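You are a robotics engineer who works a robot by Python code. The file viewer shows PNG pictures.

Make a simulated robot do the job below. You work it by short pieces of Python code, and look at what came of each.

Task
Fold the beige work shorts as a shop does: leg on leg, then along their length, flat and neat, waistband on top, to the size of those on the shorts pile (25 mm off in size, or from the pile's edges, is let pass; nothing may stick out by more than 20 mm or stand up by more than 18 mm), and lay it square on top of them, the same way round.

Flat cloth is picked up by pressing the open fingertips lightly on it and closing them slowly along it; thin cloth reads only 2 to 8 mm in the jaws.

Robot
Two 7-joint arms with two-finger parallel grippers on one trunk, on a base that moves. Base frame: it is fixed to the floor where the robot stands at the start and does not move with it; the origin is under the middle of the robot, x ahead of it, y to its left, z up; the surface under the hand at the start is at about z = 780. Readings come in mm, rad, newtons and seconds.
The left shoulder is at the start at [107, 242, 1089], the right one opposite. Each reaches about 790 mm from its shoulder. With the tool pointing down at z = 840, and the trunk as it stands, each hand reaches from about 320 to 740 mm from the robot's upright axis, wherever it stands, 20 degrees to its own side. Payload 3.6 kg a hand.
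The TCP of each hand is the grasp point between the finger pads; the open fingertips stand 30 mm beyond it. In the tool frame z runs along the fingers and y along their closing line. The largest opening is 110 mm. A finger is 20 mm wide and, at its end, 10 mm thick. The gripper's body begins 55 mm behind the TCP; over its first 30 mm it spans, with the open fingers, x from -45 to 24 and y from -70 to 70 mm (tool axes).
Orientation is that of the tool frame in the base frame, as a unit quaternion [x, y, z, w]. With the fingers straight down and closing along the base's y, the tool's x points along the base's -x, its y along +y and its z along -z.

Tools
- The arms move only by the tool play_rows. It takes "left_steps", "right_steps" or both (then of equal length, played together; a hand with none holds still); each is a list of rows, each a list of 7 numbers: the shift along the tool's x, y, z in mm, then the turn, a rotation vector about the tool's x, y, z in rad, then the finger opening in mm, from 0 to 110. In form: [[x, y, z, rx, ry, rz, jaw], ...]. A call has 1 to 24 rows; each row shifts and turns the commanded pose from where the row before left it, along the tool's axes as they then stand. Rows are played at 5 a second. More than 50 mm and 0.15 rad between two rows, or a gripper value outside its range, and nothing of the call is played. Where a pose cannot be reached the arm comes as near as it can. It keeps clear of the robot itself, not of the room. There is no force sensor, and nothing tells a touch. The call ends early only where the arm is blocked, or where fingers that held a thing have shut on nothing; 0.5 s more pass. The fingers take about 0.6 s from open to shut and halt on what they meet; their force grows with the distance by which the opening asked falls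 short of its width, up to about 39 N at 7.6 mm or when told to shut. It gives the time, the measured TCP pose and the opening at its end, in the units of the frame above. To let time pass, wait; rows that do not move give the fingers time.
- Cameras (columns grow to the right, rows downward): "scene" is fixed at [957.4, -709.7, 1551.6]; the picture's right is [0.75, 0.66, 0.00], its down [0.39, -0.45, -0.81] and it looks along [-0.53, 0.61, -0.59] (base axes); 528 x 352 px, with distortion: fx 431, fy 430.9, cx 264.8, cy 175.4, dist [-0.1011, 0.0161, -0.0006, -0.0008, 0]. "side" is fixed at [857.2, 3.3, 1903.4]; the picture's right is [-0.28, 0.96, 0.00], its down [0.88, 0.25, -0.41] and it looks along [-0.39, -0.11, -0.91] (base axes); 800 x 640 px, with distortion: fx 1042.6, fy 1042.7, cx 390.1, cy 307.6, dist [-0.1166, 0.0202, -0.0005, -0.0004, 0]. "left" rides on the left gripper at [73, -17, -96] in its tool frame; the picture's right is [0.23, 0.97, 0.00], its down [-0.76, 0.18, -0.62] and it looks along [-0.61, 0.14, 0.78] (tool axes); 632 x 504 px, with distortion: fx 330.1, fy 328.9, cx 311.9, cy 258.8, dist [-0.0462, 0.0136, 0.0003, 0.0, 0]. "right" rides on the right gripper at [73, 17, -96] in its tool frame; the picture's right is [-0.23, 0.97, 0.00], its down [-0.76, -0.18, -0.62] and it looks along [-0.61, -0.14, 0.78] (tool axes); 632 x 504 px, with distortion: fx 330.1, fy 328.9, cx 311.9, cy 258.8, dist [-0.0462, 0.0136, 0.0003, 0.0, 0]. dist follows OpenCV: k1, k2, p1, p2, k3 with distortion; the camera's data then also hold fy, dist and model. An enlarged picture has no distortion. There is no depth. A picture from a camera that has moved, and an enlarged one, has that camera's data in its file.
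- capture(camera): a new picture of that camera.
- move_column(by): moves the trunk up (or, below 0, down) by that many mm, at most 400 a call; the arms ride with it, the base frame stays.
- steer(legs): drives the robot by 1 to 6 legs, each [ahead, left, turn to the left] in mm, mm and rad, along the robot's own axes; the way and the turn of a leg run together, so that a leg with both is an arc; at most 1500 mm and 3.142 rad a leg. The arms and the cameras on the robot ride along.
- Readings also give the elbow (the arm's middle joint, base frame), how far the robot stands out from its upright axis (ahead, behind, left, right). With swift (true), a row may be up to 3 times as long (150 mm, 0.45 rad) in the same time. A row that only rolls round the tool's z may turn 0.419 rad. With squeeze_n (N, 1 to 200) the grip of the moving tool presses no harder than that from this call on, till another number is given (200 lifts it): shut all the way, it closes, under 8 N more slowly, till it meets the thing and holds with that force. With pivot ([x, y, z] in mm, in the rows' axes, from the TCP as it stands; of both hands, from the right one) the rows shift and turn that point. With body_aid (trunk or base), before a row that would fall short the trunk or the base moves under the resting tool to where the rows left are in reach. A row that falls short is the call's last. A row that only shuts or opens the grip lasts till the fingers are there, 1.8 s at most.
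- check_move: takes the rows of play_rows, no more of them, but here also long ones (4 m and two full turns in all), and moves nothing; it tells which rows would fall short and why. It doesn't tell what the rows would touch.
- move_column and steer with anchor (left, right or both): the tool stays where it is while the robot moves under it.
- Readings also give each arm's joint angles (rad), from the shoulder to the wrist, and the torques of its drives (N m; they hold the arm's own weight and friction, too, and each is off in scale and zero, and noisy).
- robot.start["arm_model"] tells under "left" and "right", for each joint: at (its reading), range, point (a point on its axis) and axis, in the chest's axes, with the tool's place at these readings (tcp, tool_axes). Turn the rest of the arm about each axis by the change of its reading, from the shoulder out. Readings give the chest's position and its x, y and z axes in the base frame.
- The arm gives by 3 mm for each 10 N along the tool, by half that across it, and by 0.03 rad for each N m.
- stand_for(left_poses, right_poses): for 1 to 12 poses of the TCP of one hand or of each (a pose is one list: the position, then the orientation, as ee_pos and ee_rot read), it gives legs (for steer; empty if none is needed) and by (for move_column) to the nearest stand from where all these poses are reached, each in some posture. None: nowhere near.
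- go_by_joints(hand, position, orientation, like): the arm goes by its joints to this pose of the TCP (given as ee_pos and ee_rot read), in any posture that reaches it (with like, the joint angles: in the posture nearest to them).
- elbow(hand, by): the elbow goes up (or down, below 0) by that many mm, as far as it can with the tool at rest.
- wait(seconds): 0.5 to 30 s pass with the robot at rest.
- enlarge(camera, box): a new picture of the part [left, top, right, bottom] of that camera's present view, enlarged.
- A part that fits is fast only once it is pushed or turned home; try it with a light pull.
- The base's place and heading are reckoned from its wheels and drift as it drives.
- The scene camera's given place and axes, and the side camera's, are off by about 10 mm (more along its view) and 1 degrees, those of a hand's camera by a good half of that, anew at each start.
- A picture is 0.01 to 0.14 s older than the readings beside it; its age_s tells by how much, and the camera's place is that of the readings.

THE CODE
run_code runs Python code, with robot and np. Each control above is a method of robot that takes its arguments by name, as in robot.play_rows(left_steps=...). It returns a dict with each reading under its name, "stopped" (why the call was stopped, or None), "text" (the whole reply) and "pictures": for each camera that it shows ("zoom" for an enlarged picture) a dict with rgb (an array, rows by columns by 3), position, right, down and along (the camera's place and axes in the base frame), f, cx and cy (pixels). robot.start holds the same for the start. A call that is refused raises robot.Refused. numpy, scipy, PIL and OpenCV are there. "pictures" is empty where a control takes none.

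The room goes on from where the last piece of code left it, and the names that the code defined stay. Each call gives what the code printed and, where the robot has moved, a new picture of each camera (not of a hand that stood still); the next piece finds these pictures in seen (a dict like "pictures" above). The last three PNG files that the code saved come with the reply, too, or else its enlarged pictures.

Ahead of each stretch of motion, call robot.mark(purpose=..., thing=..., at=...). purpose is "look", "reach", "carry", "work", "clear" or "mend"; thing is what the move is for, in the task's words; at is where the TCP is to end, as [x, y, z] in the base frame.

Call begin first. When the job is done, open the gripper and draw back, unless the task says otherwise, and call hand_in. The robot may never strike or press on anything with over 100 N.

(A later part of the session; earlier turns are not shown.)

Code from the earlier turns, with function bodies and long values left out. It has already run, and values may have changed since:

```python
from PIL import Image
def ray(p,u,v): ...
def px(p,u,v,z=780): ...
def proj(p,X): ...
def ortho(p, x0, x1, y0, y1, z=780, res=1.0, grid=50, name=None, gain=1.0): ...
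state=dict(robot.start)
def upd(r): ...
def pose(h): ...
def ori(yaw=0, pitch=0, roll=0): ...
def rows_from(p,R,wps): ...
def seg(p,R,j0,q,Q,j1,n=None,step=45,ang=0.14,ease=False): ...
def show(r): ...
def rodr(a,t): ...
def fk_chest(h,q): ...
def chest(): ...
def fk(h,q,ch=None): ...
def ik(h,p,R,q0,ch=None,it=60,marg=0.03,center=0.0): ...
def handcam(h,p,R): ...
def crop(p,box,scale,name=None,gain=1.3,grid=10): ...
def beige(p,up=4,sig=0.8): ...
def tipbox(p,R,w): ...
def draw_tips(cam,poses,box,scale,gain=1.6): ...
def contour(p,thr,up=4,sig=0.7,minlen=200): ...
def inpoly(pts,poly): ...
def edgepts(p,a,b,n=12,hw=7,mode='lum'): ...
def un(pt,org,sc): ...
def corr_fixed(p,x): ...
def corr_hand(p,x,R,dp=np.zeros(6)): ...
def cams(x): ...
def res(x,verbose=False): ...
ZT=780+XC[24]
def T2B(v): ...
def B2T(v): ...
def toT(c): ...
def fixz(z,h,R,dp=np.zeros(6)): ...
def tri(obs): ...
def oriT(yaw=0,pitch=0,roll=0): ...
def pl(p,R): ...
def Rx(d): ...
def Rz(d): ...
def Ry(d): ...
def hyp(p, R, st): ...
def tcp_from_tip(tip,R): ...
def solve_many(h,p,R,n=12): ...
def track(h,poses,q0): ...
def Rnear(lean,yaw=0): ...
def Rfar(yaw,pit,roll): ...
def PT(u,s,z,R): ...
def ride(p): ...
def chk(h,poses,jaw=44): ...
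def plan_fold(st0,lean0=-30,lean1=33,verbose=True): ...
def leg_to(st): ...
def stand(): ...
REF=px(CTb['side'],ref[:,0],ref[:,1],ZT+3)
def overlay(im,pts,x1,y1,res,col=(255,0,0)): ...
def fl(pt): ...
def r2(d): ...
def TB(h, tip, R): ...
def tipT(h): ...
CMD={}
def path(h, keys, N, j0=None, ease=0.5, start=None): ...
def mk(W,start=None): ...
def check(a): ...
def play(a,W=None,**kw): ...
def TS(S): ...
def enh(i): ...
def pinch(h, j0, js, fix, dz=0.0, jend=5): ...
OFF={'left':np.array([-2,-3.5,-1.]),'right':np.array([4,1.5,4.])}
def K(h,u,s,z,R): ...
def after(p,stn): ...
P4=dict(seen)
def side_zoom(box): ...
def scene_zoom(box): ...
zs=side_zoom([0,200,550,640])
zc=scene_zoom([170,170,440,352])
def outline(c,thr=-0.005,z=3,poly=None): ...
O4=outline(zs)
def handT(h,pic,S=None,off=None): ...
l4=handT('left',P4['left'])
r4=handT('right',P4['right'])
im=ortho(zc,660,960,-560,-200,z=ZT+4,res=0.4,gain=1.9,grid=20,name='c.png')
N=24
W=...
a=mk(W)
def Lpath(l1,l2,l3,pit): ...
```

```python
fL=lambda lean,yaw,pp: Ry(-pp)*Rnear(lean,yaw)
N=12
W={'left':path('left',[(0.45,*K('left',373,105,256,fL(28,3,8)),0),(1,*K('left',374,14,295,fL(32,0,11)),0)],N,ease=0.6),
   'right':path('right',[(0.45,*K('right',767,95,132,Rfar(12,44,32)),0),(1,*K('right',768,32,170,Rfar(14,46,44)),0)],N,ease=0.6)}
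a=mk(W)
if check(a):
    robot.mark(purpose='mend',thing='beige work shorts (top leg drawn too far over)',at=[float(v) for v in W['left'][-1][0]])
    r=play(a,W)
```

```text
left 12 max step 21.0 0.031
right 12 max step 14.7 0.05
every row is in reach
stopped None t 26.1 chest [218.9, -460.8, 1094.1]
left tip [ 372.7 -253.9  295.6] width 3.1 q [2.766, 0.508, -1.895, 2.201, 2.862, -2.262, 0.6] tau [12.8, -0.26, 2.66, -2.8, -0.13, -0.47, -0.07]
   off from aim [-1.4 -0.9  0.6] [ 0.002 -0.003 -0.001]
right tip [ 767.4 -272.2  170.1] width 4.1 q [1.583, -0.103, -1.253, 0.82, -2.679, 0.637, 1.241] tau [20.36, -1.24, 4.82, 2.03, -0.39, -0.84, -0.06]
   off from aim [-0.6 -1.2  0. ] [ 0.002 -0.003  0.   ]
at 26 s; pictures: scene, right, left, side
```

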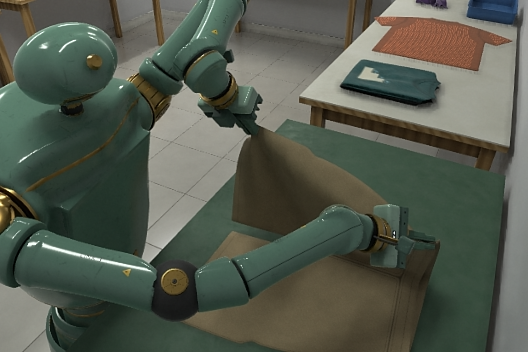

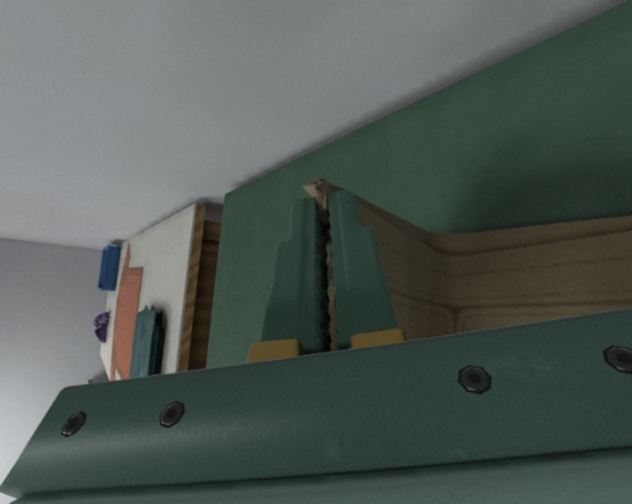

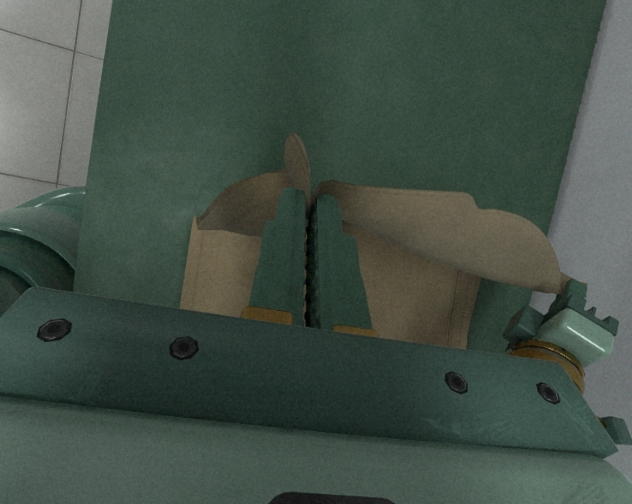

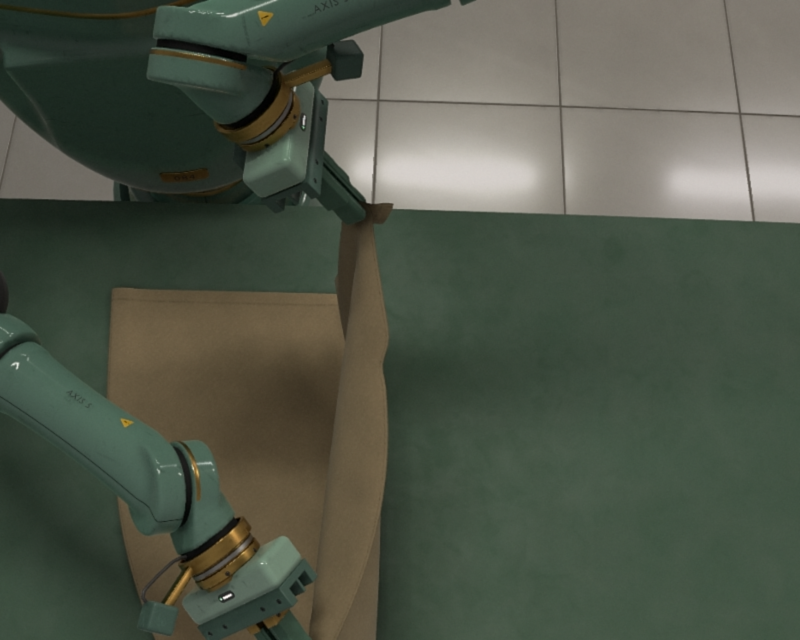

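```python
N=12
W={'left':path('left',[(0.27,*K('left',375,20,262,fL(34,0,9)),0),(0.6,*K('left',376,50,222,fL(35,0,5)),0),(1,*K('left',377,96,178,fL(37,0,2)),0)],N,ease=0.5,start=CMD['left']),
   'right':path('right',[(0.27,*K('right',769,37,140,Rfar(13,46,42)),0),(0.6,*K('right',771,60,106,Rfar(10,44,39)),0),(1,*K('right',772,99,70,Rfar(6,42,35)),0)],N,ease=0.5,start=CMD['right'])}
a=mk(W,start=CMD)
if check(a):
    robot.mark(purpose='work',thing='beige work shorts (fold leg on leg)',at=[float(v) for v in W['left'][-1][0]])
    r=play(a,W)
    zs=side_zoom([0,200,550,640])
    im=ortho(zs,230,730,-620,-180,z=ZT+4,res=0.5,gain=1.7,grid=25)
    Image.fromarray(overlay(im,REF[::3],730,-180,0.5)).save('a.png')
```

```text
left 12 max step 17.3 0.024
right 12 max step 13.0 0.031
every row is in reach
stopped None t 29.9 chest [219.0, -461.1, 1094.0]
left tip [ 375.9 -336.8  178.4] width 3.1 q [2.457, 0.103, -1.958, 2.068, 2.728, -2.089, 0.723] tau [15.73, 3.99, 3.38, -1.13, 0.08, -0.49, -0.05]
   off from aim [-1.3 -1.8  0.4] [ 0.001 -0.006  0.   ]
right tip [ 771.6 -339.    70.6] width 4.1 q [1.506, 0.002, -1.326, 0.864, -2.627, 0.773, 1.143] tau [20.54, -1.47, 4.87, 2.11, -0.26, -0.64, -0.02]
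   off from aim [-0.3 -1.1  0.6] [0.002 0.002 0.002]
at 30 s; pictures: scene, right, left, side, a.png
```

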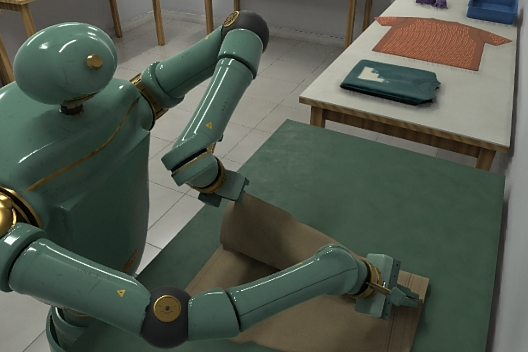

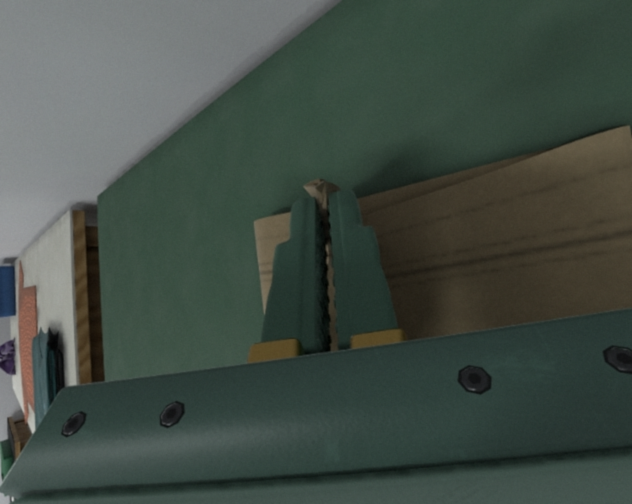

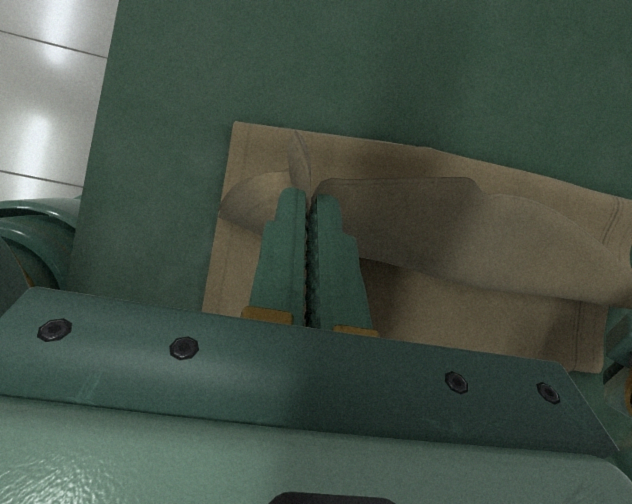

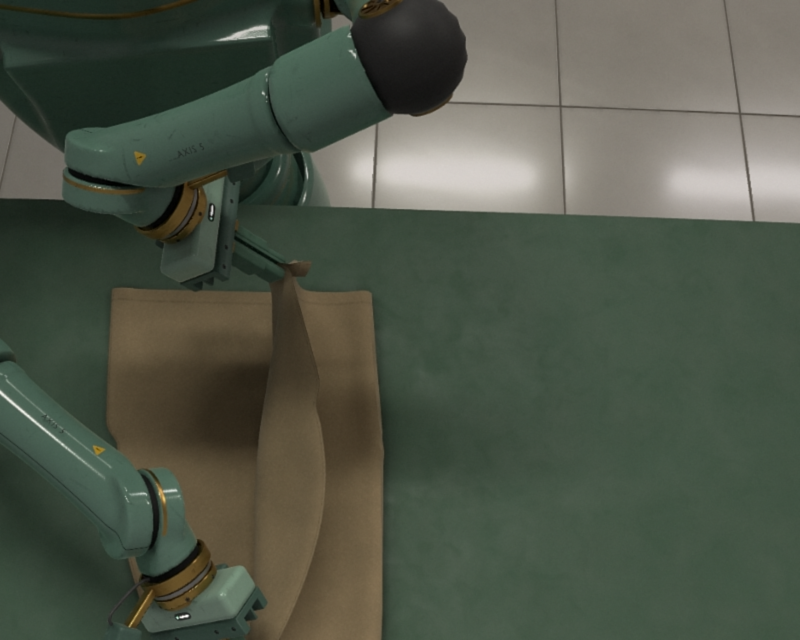

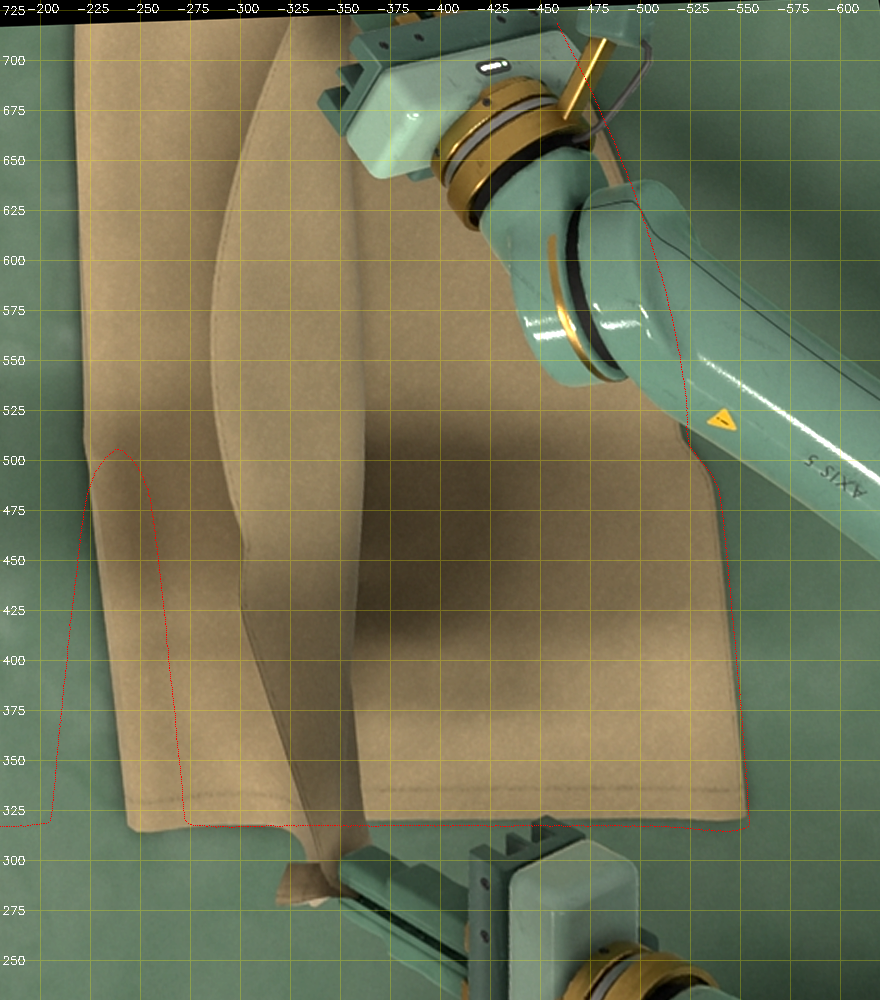

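```python
N=10
W={'left':path('left',[(0.5,*K('left',376,155,155,fL(36,0,1)),0),(1,*K('left',376,212,108,fL(35,0,0)),0)],N,ease=0.5,start=CMD['left']),
   'right':path('right',[(0.5,*K('right',773,124,60,Rfar(5,42,32)),0),(1,*K('right',774,143,44,Rfar(4,42,30)),0)],N,ease=0.5,start=CMD['right'])}
a=mk(W,start=CMD)
def look_side(name='a.png',z=4):
    zs=side_zoom([0,200,550,640])
    im=ortho(zs,230,730,-620,-180,z=ZT+z,res=0.5,gain=1.7,grid=25)
    Image.fromarray(overlay(im,REF[::3],730,-180,0.5)).save(name);return zs
if check(a):
    robot.mark(purpose='work',thing='beige work shorts (fold leg on leg)',at=[float(v) for v in W['left'][-1][0]])
    r=play(a,W)
    zs=look_side()
    ortho(handT('right',r['pictures']['right'] if 'right' in r['pictures'] else robot.capture(camera='right')['pictures']['right']),660,900,-500,-180,z=ZT+6,res=0.4,gain=1.9,grid=20,name='b.png')
```

```text
left 10 max step 17.6 0.006
right 10 max step 6.3 0.013
every row is in reach
stopped None t 32.8 chest [219.1, -461.1, 1093.9]
left tip [ 375.1 -452.2  108.4] width 3.1 q [2.264, -0.267, -1.963, 1.724, 2.704, -2.026, 0.744] tau [15.26, 6.42, 3.66, -0.83, -0.03, -0.24, -0.06]
   off from aim [-0.8 -1.3  0.3] [0.003 0.002 0.002]
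right tip [ 773.3 -383.5   44.6] width 4.0 q [1.503, 0.103, -1.403, 0.963, -2.653, 0.833, 1.171] tau [20.1, -1.34, 5.73, 1.05, -0.37, -0.67, -0.13]
   off from aim [-0.8 -1.5  0.5] [ 0.002 -0.003 -0.001]
at 33 s; pictures: scene, right, left, side, a.png, b.png
```

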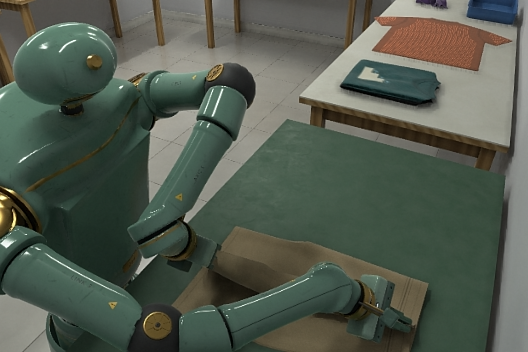

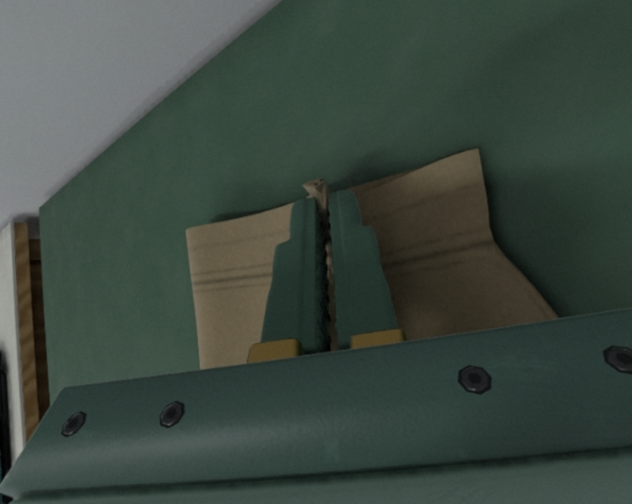

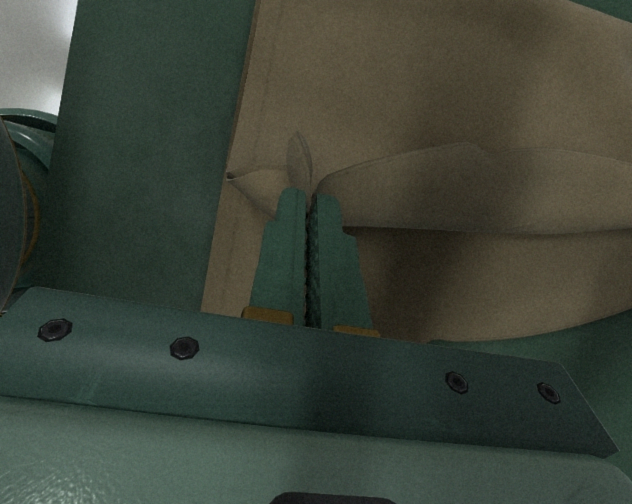

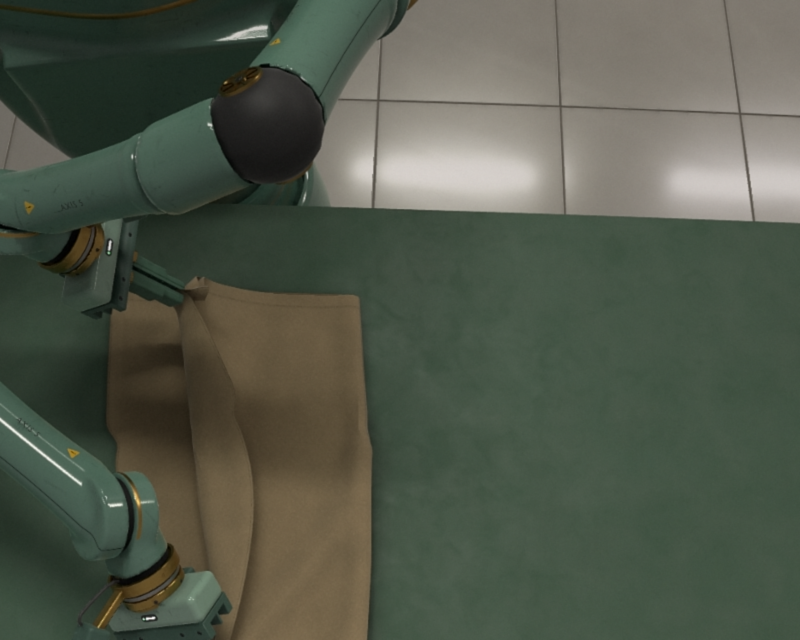

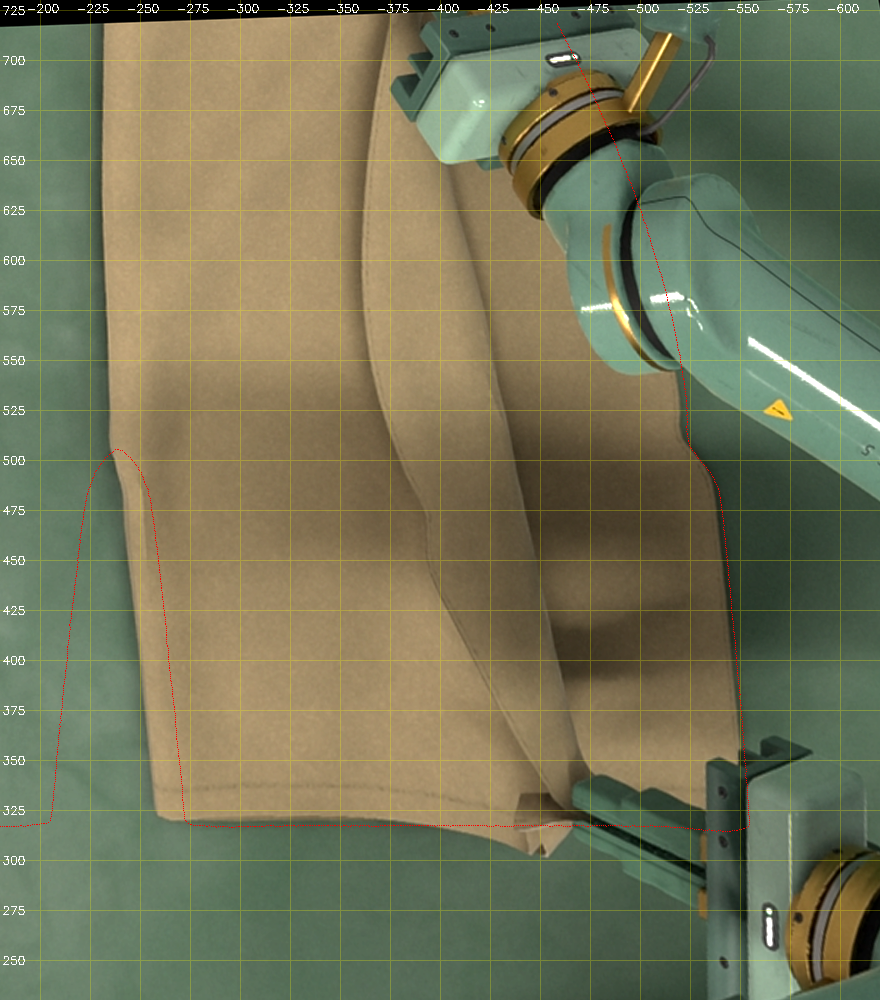

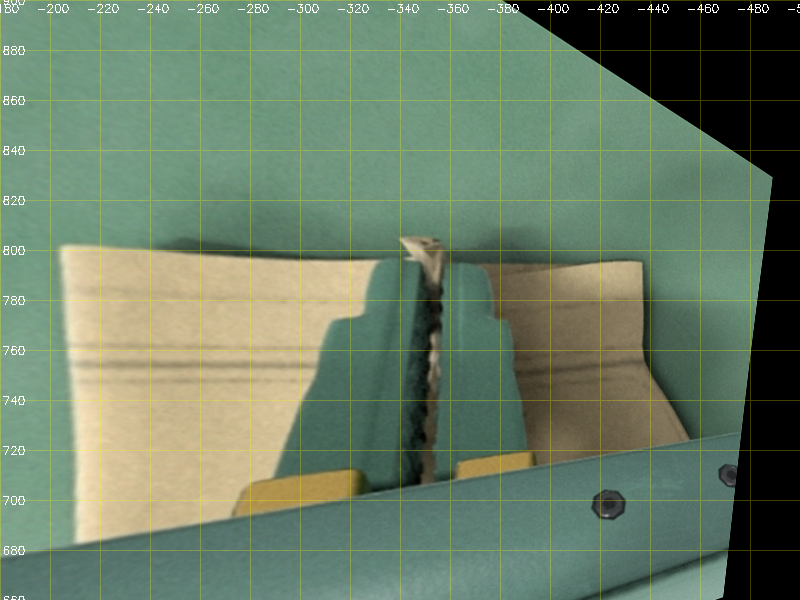

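```python
N=9
W={'left':path('left',[(0.5,*K('left',376,250,68,fL(33,0,0)),0),(1,*K('left',375,278,23,fL(31,0,0)),0)],N,ease=0.6,start=CMD['left']),
   'right':path('right',[(0.5,*K('right',774,155,34,Rfar(4,42,30)),0),(1,*K('right',775,165,24,Rfar(3,42,30)),0)],N,ease=0.6,start=CMD['right'])}
a=mk(W,start=CMD)
if check(a):
    robot.mark(purpose='work',thing='beige work shorts (fold leg on leg)',at=[float(v) for v in W['left'][-1][0]])
    r=play(a,W)
    zs=look_side()
    ortho(handT('right',robot.capture(camera='right')['pictures']['right']),660,900,-500,-180,z=ZT+6,res=0.4,gain=1.9,grid=20,name='b.png')
```

```text
left 9 max step 15.7 0.01
right 9 max step 4.4 0.005
left hand would fall short: row 7, 8, 9 (row 7: the arm would meet the other arm; short by 4.0 mm and 0.0 rad; the last pose is in reach with the trunk moved by 50.0 mm; with body_aid the robot looks for a place from which the rows are in reach)
at 33 s; pictures: scene, side
```

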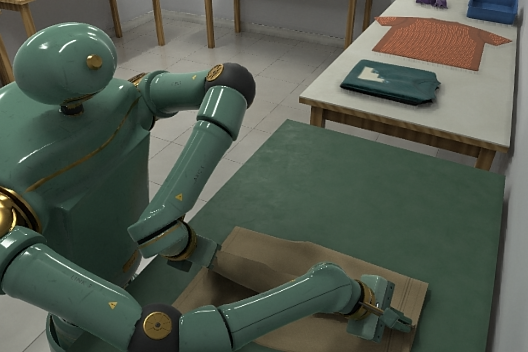

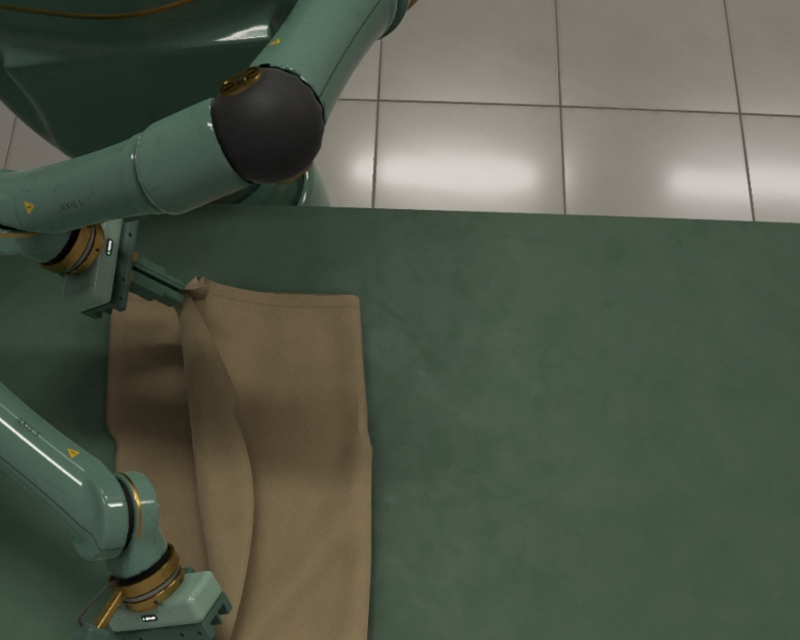

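```python
def endW(lean,yaw,pit,sn=278,sf=165):
    return {'left':path('left',[(0.5,*K('left',376,250,68,fL((35+lean)/2,0,0)),0),(1,*K('left',375,sn,23,fL(lean,0,0)),0)],N,ease=0.6,start=CMD['left']),
   'right':path('right',[(0.5,*K('right',774,155,34,Rfar((4+yaw)/2,(42+pit)/2,30)),0),(1,*K('right',775,sf,24,Rfar(yaw,pit,30)),0)],N,ease=0.6,start=CMD['right'])}
for v in[(26,4,42),(22,4,42),(26,10,44),(22,8,44),(18,4,42)]:
    print(v);check(mk(endW(*v),start=CMD))
print('margin');check(mk(endW(22,8,44,290,170),start=CMD))
```

```text
(26, 4, 42)
left 9 max step 15.3 0.023
right 9 max step 4.4 0.0
every row is in reach
(22, 4, 42)
left 9 max step 15.1 0.034
right 9 max step 4.4 0.0
every row is in reach
(26, 10, 44)
left 9 max step 15.3 0.023
right 9 max step 4.8 0.016
every row is in reach
(22, 8, 44)
left 9 max step 15.1 0.034
right 9 max step 4.7 0.012
every row is in reach
(18, 4, 42)
left 9 max step 14.8 0.044
right 9 max step 4.4 0.0
every row is in reach
margin
left 9 max step 16.2 0.034
right 9 max step 5.3 0.012
every row is in reach
at 33 s; pictures: scene, side
```

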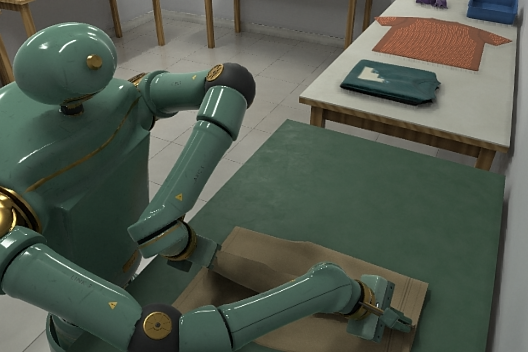

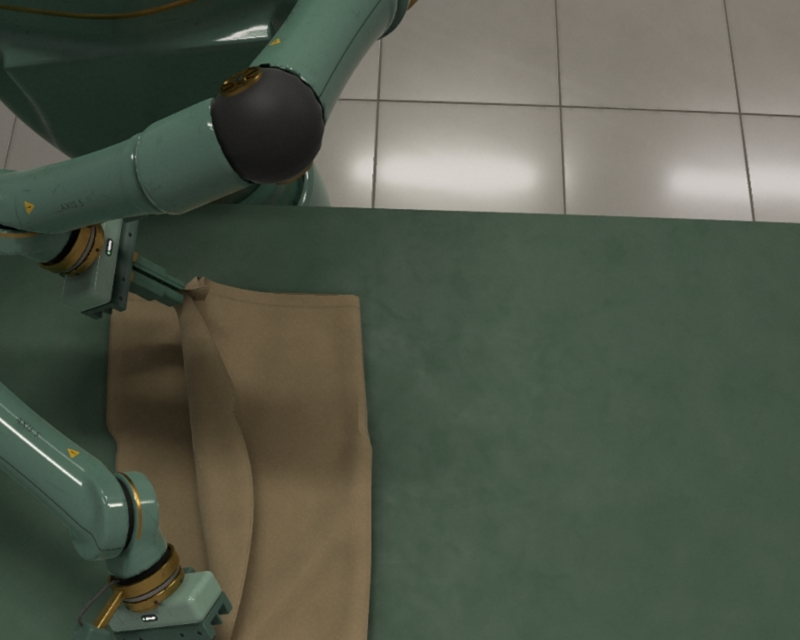

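```python
W=endW(25,7,43);a=mk(W,start=CMD)
if check(a):
    robot.mark(purpose='work',thing='beige work shorts (fold leg on leg)',at=[float(v) for v in W['left'][-1][0]])
    r=play(a,W)
    zs=look_side()
    ortho(handT('right',robot.capture(camera='right')['pictures']['right']),660,900,-500,-180,z=ZT+6,res=0.4,gain=1.9,grid=20,name='b.png')
```

```text
left 9 max step 15.3 0.026
right 9 max step 4.6 0.008
every row is in reach
stopped None t 35.3 chest [218.9, -461.0, 1094.2]
left tip [ 374.2 -517.6   23.7] width 3.1 q [1.944, -0.342, -1.937, 1.573, 2.396, -1.946, 0.775] tau [15.21, 1.73, 4.17, 0.83, 0.06, -0.05, -0.08]
   off from aim [-0.9 -0.6  0.7] [ 0.001 -0.003  0.001]
right tip [ 774.2 -404.8   24. ] width 4.1 q [1.443, 0.176, -1.395, 1.018, -2.669, 0.738, 1.164] tau [19.43, -1.05, 5.68, 1.18, -0.39, -0.58, -0.06]
   off from aim [-0.7 -1.  -0.1] [0.004 0.003 0.005]
at 35 s; pictures: scene, right, left, side, a.png, b.png
```

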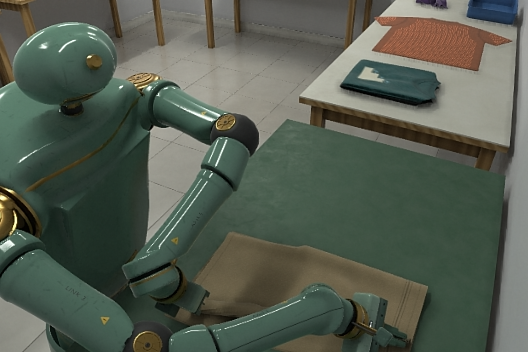

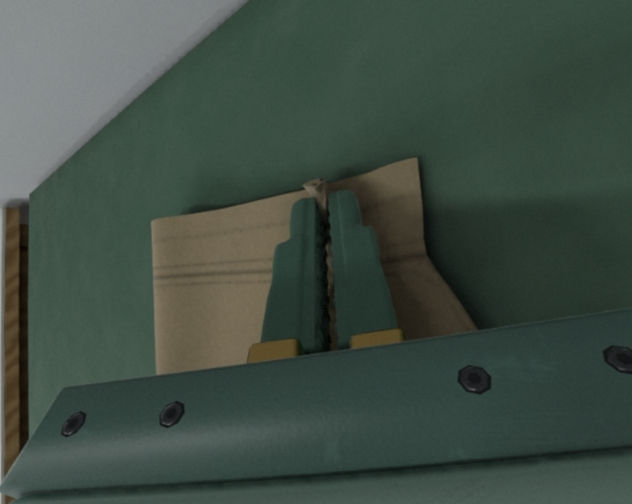

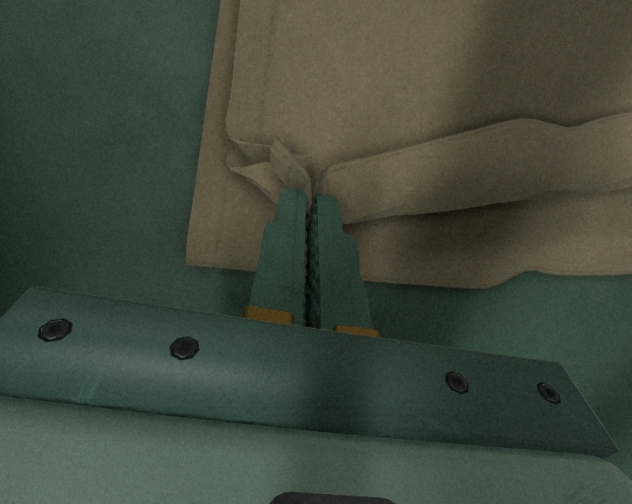

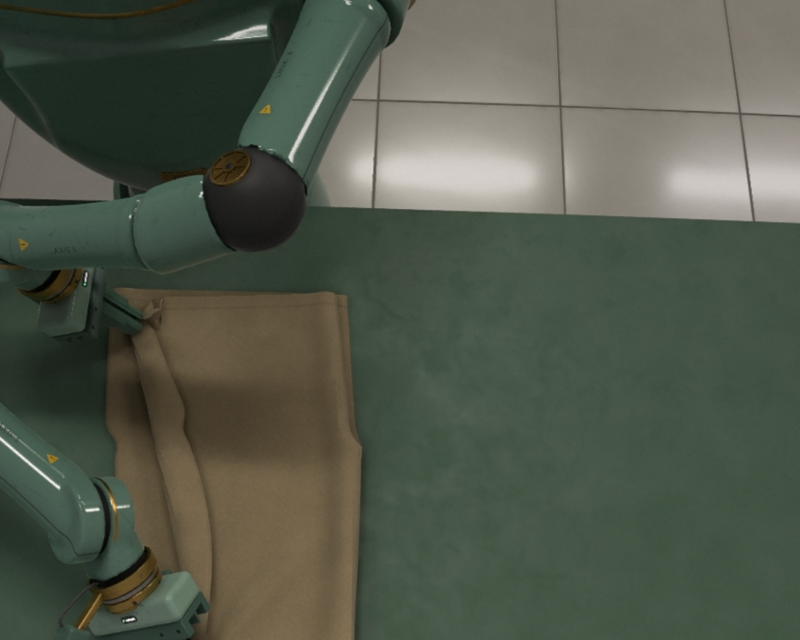

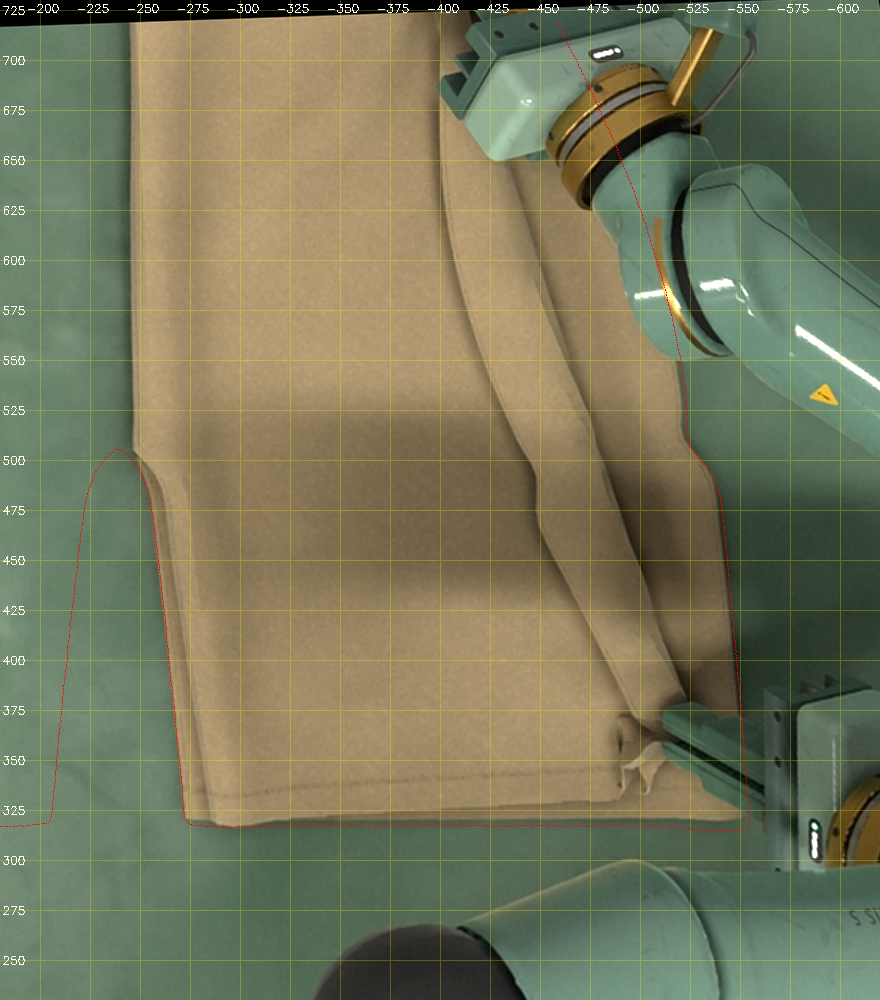

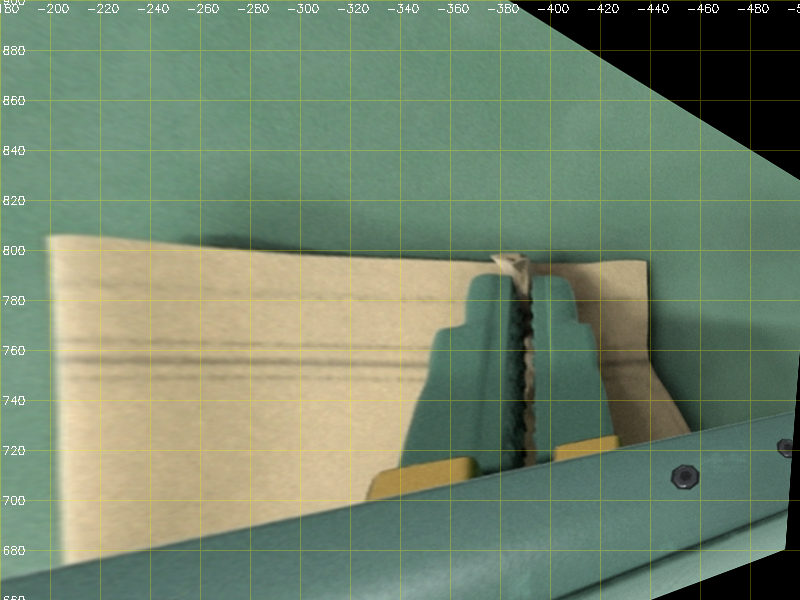

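```python
N=12
W={'left':path('left',[(0.17,*K('left',370,278,22,fL(25,0,0)),0),(0.42,*K('left',366,281,24,fL(25,0,0)),26),(0.7,*K('left',368,291,52,fL(22,0,0)),40),(1,*K('left',385,280,115,fL(14,0,0)),50)],N,ease=0.2,start=CMD['left']),
   'right':path('right',[(0.17,*K('right',775,166,24,Rfar(7,43,30)),10),(0.42,*K('right',775,181,25,Rfar(7,43,30)),26),(0.7,*K('right',772,226,42,Rfar(5,42,27)),40),(1,*K('right',745,275,110,Rfar(-5,38,18)),50)],N,ease=0.2,start=CMD['right'])}
# keep jaw changes out of the 'under 3 mm' range while nearly shut
for h,js in(('left',[0,0,10,18,26,30,34,38,42,46,50,50]),('right',[0,10,16,21,26,30,34,38,42,46,50,50])):
    W[h]=[(p,R,j) for (p,R,_),j in zip(W[h],js)]
a=mk(W,start=CMD)
for h in W: print(h,[ (B2T(p+R.apply([0,0,30]))-[0,0,ZT]-OFF[h]).round().tolist() for p,R,j in W[h]])
if check(a):
    robot.mark(purpose='clear',thing='beige work shorts',at=[float(v) for v in W['left'][-1][0]])
    r=play(a,W)
    zs=look_side()
```

```text
left 12 max step 18.8 0.039
right 12 max step 24.1 0.069
left [[373.0, -517.0, 23.0], [371.0, -517.0, 22.0], [369.0, -517.0, 22.0], [367.0, -518.0, 22.0], [366.0, -520.0, 24.0], [366.0, -523.0, 29.0], [366.0, -527.0, 37.0], [367.0, -530.0, 49.0], [371.0, -530.0, 65.0], [375.0, -527.0, 81.0], [380.0, -523.0, 99.0], [385.0, -519.0, 115.0]]
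right [[775.0, -404.0, 24.0], [775.0, -405.0, 24.0], [775.0, -407.0, 24.0], [775.0, -411.0, 24.0], [775.0, -419.0, 25.0], [775.0, -431.0, 27.0], [775.0, -446.0, 31.0], [773.0, -462.0, 40.0], [768.0, -477.0, 54.0], [761.0, -491.0, 72.0], [753.0, -503.0, 91.0], [745.0, -514.0, 110.0]]
every row is in reach
stopped None t 38.3 chest [219.2, -461.2, 1094.0]
left tip [ 384.2 -520.2  115.5] width 50.0 q [2.103, -0.161, -1.73, 1.717, 2.473, -1.927, 0.733] tau [16.91, 2.94, 4.28, -0.63, 0.05, -0.26, -0.06]
   off from aim [-0.9 -1.3  0.5] [ 0.003 -0.003  0.   ]
right tip [ 745.3 -515.1  109.8] width 50.2 q [1.731, 0.443, -1.515, 1.405, -2.55, 1.304, 1.063] tau [19.02, -0.68, 7.11, -0.14, -0.41, -0.6, -0.1]
   off from aim [ 0.4 -1.3 -0.2] [0.004 0.004 0.003]
at 38 s; pictures: scene, right, left, side, a.png
```

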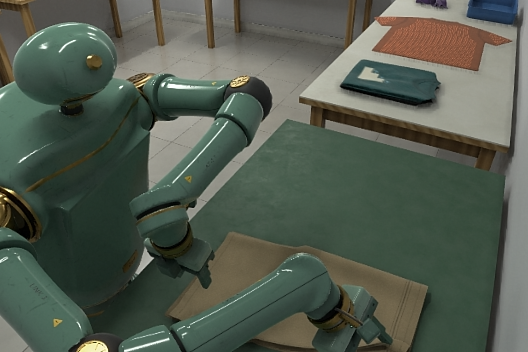

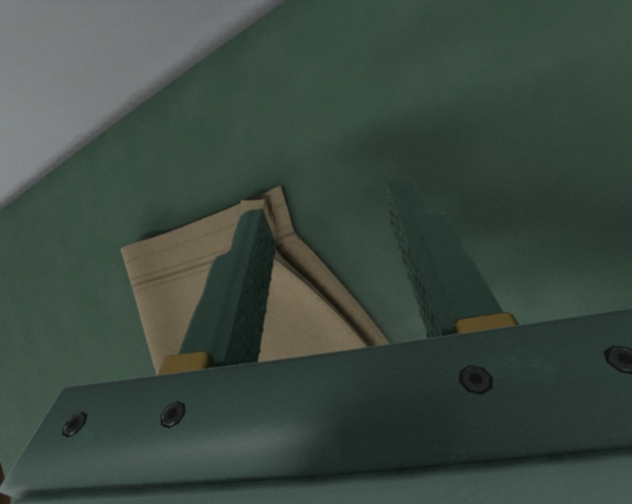

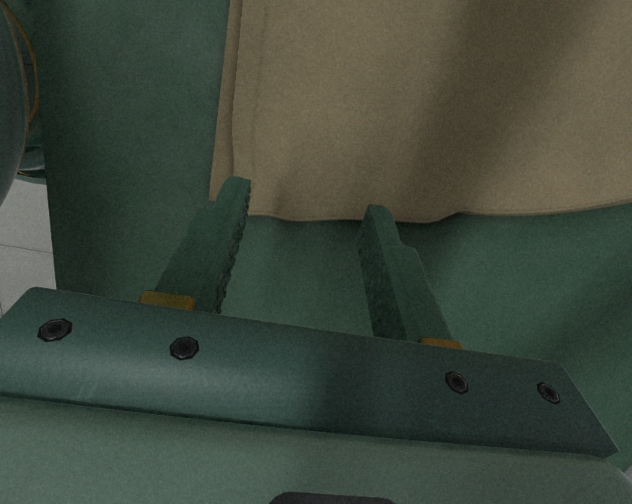

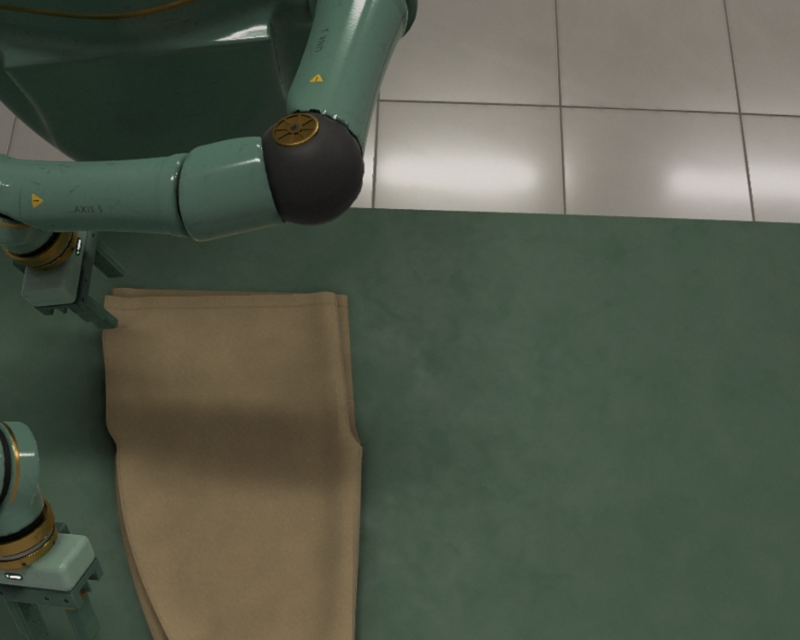

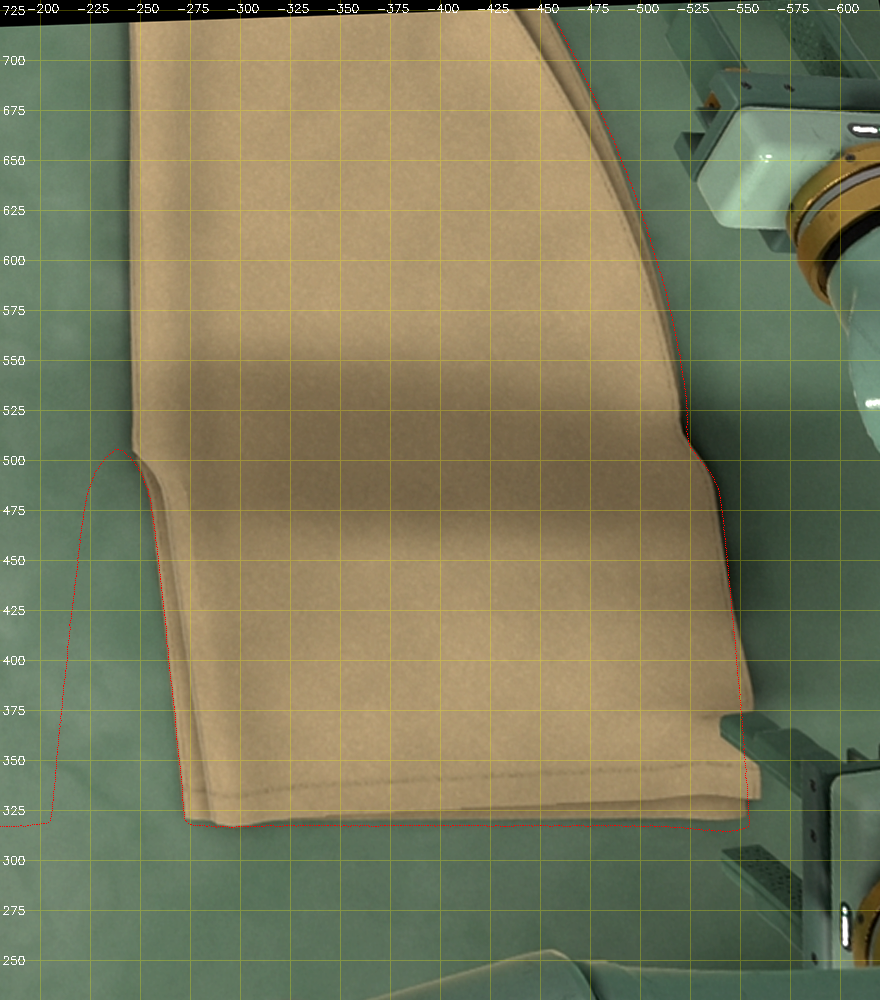

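```python
P5=dict(seen);S5={h:(*pose(h),state[h+'_width']) for h in('left','right')}
zr5=robot.enlarge(camera='right',box=[110,160,350,352])['pictures']['zoom'];crop(zr5,[0,0,632,504],1.8,'a.png',2.0)
zl5=robot.enlarge(camera='left',box=[180,100,420,292])['pictures']['zoom'];crop(zl5,[0,0,632,504],1.8,'b.png',2.0)
zc5=scene_zoom([350,255,450,322]);zc5b=scene_zoom([215,215,335,295])
Image.fromarray(np.vstack([crop(zc5,[0,0,528,352],1.6,None,1.8),crop(zc5b,[0,0,528,352],1.6,None,1.8)])).save('c.png')
```

```text
at 38 s; pictures: a.png, b.png, c.png
```

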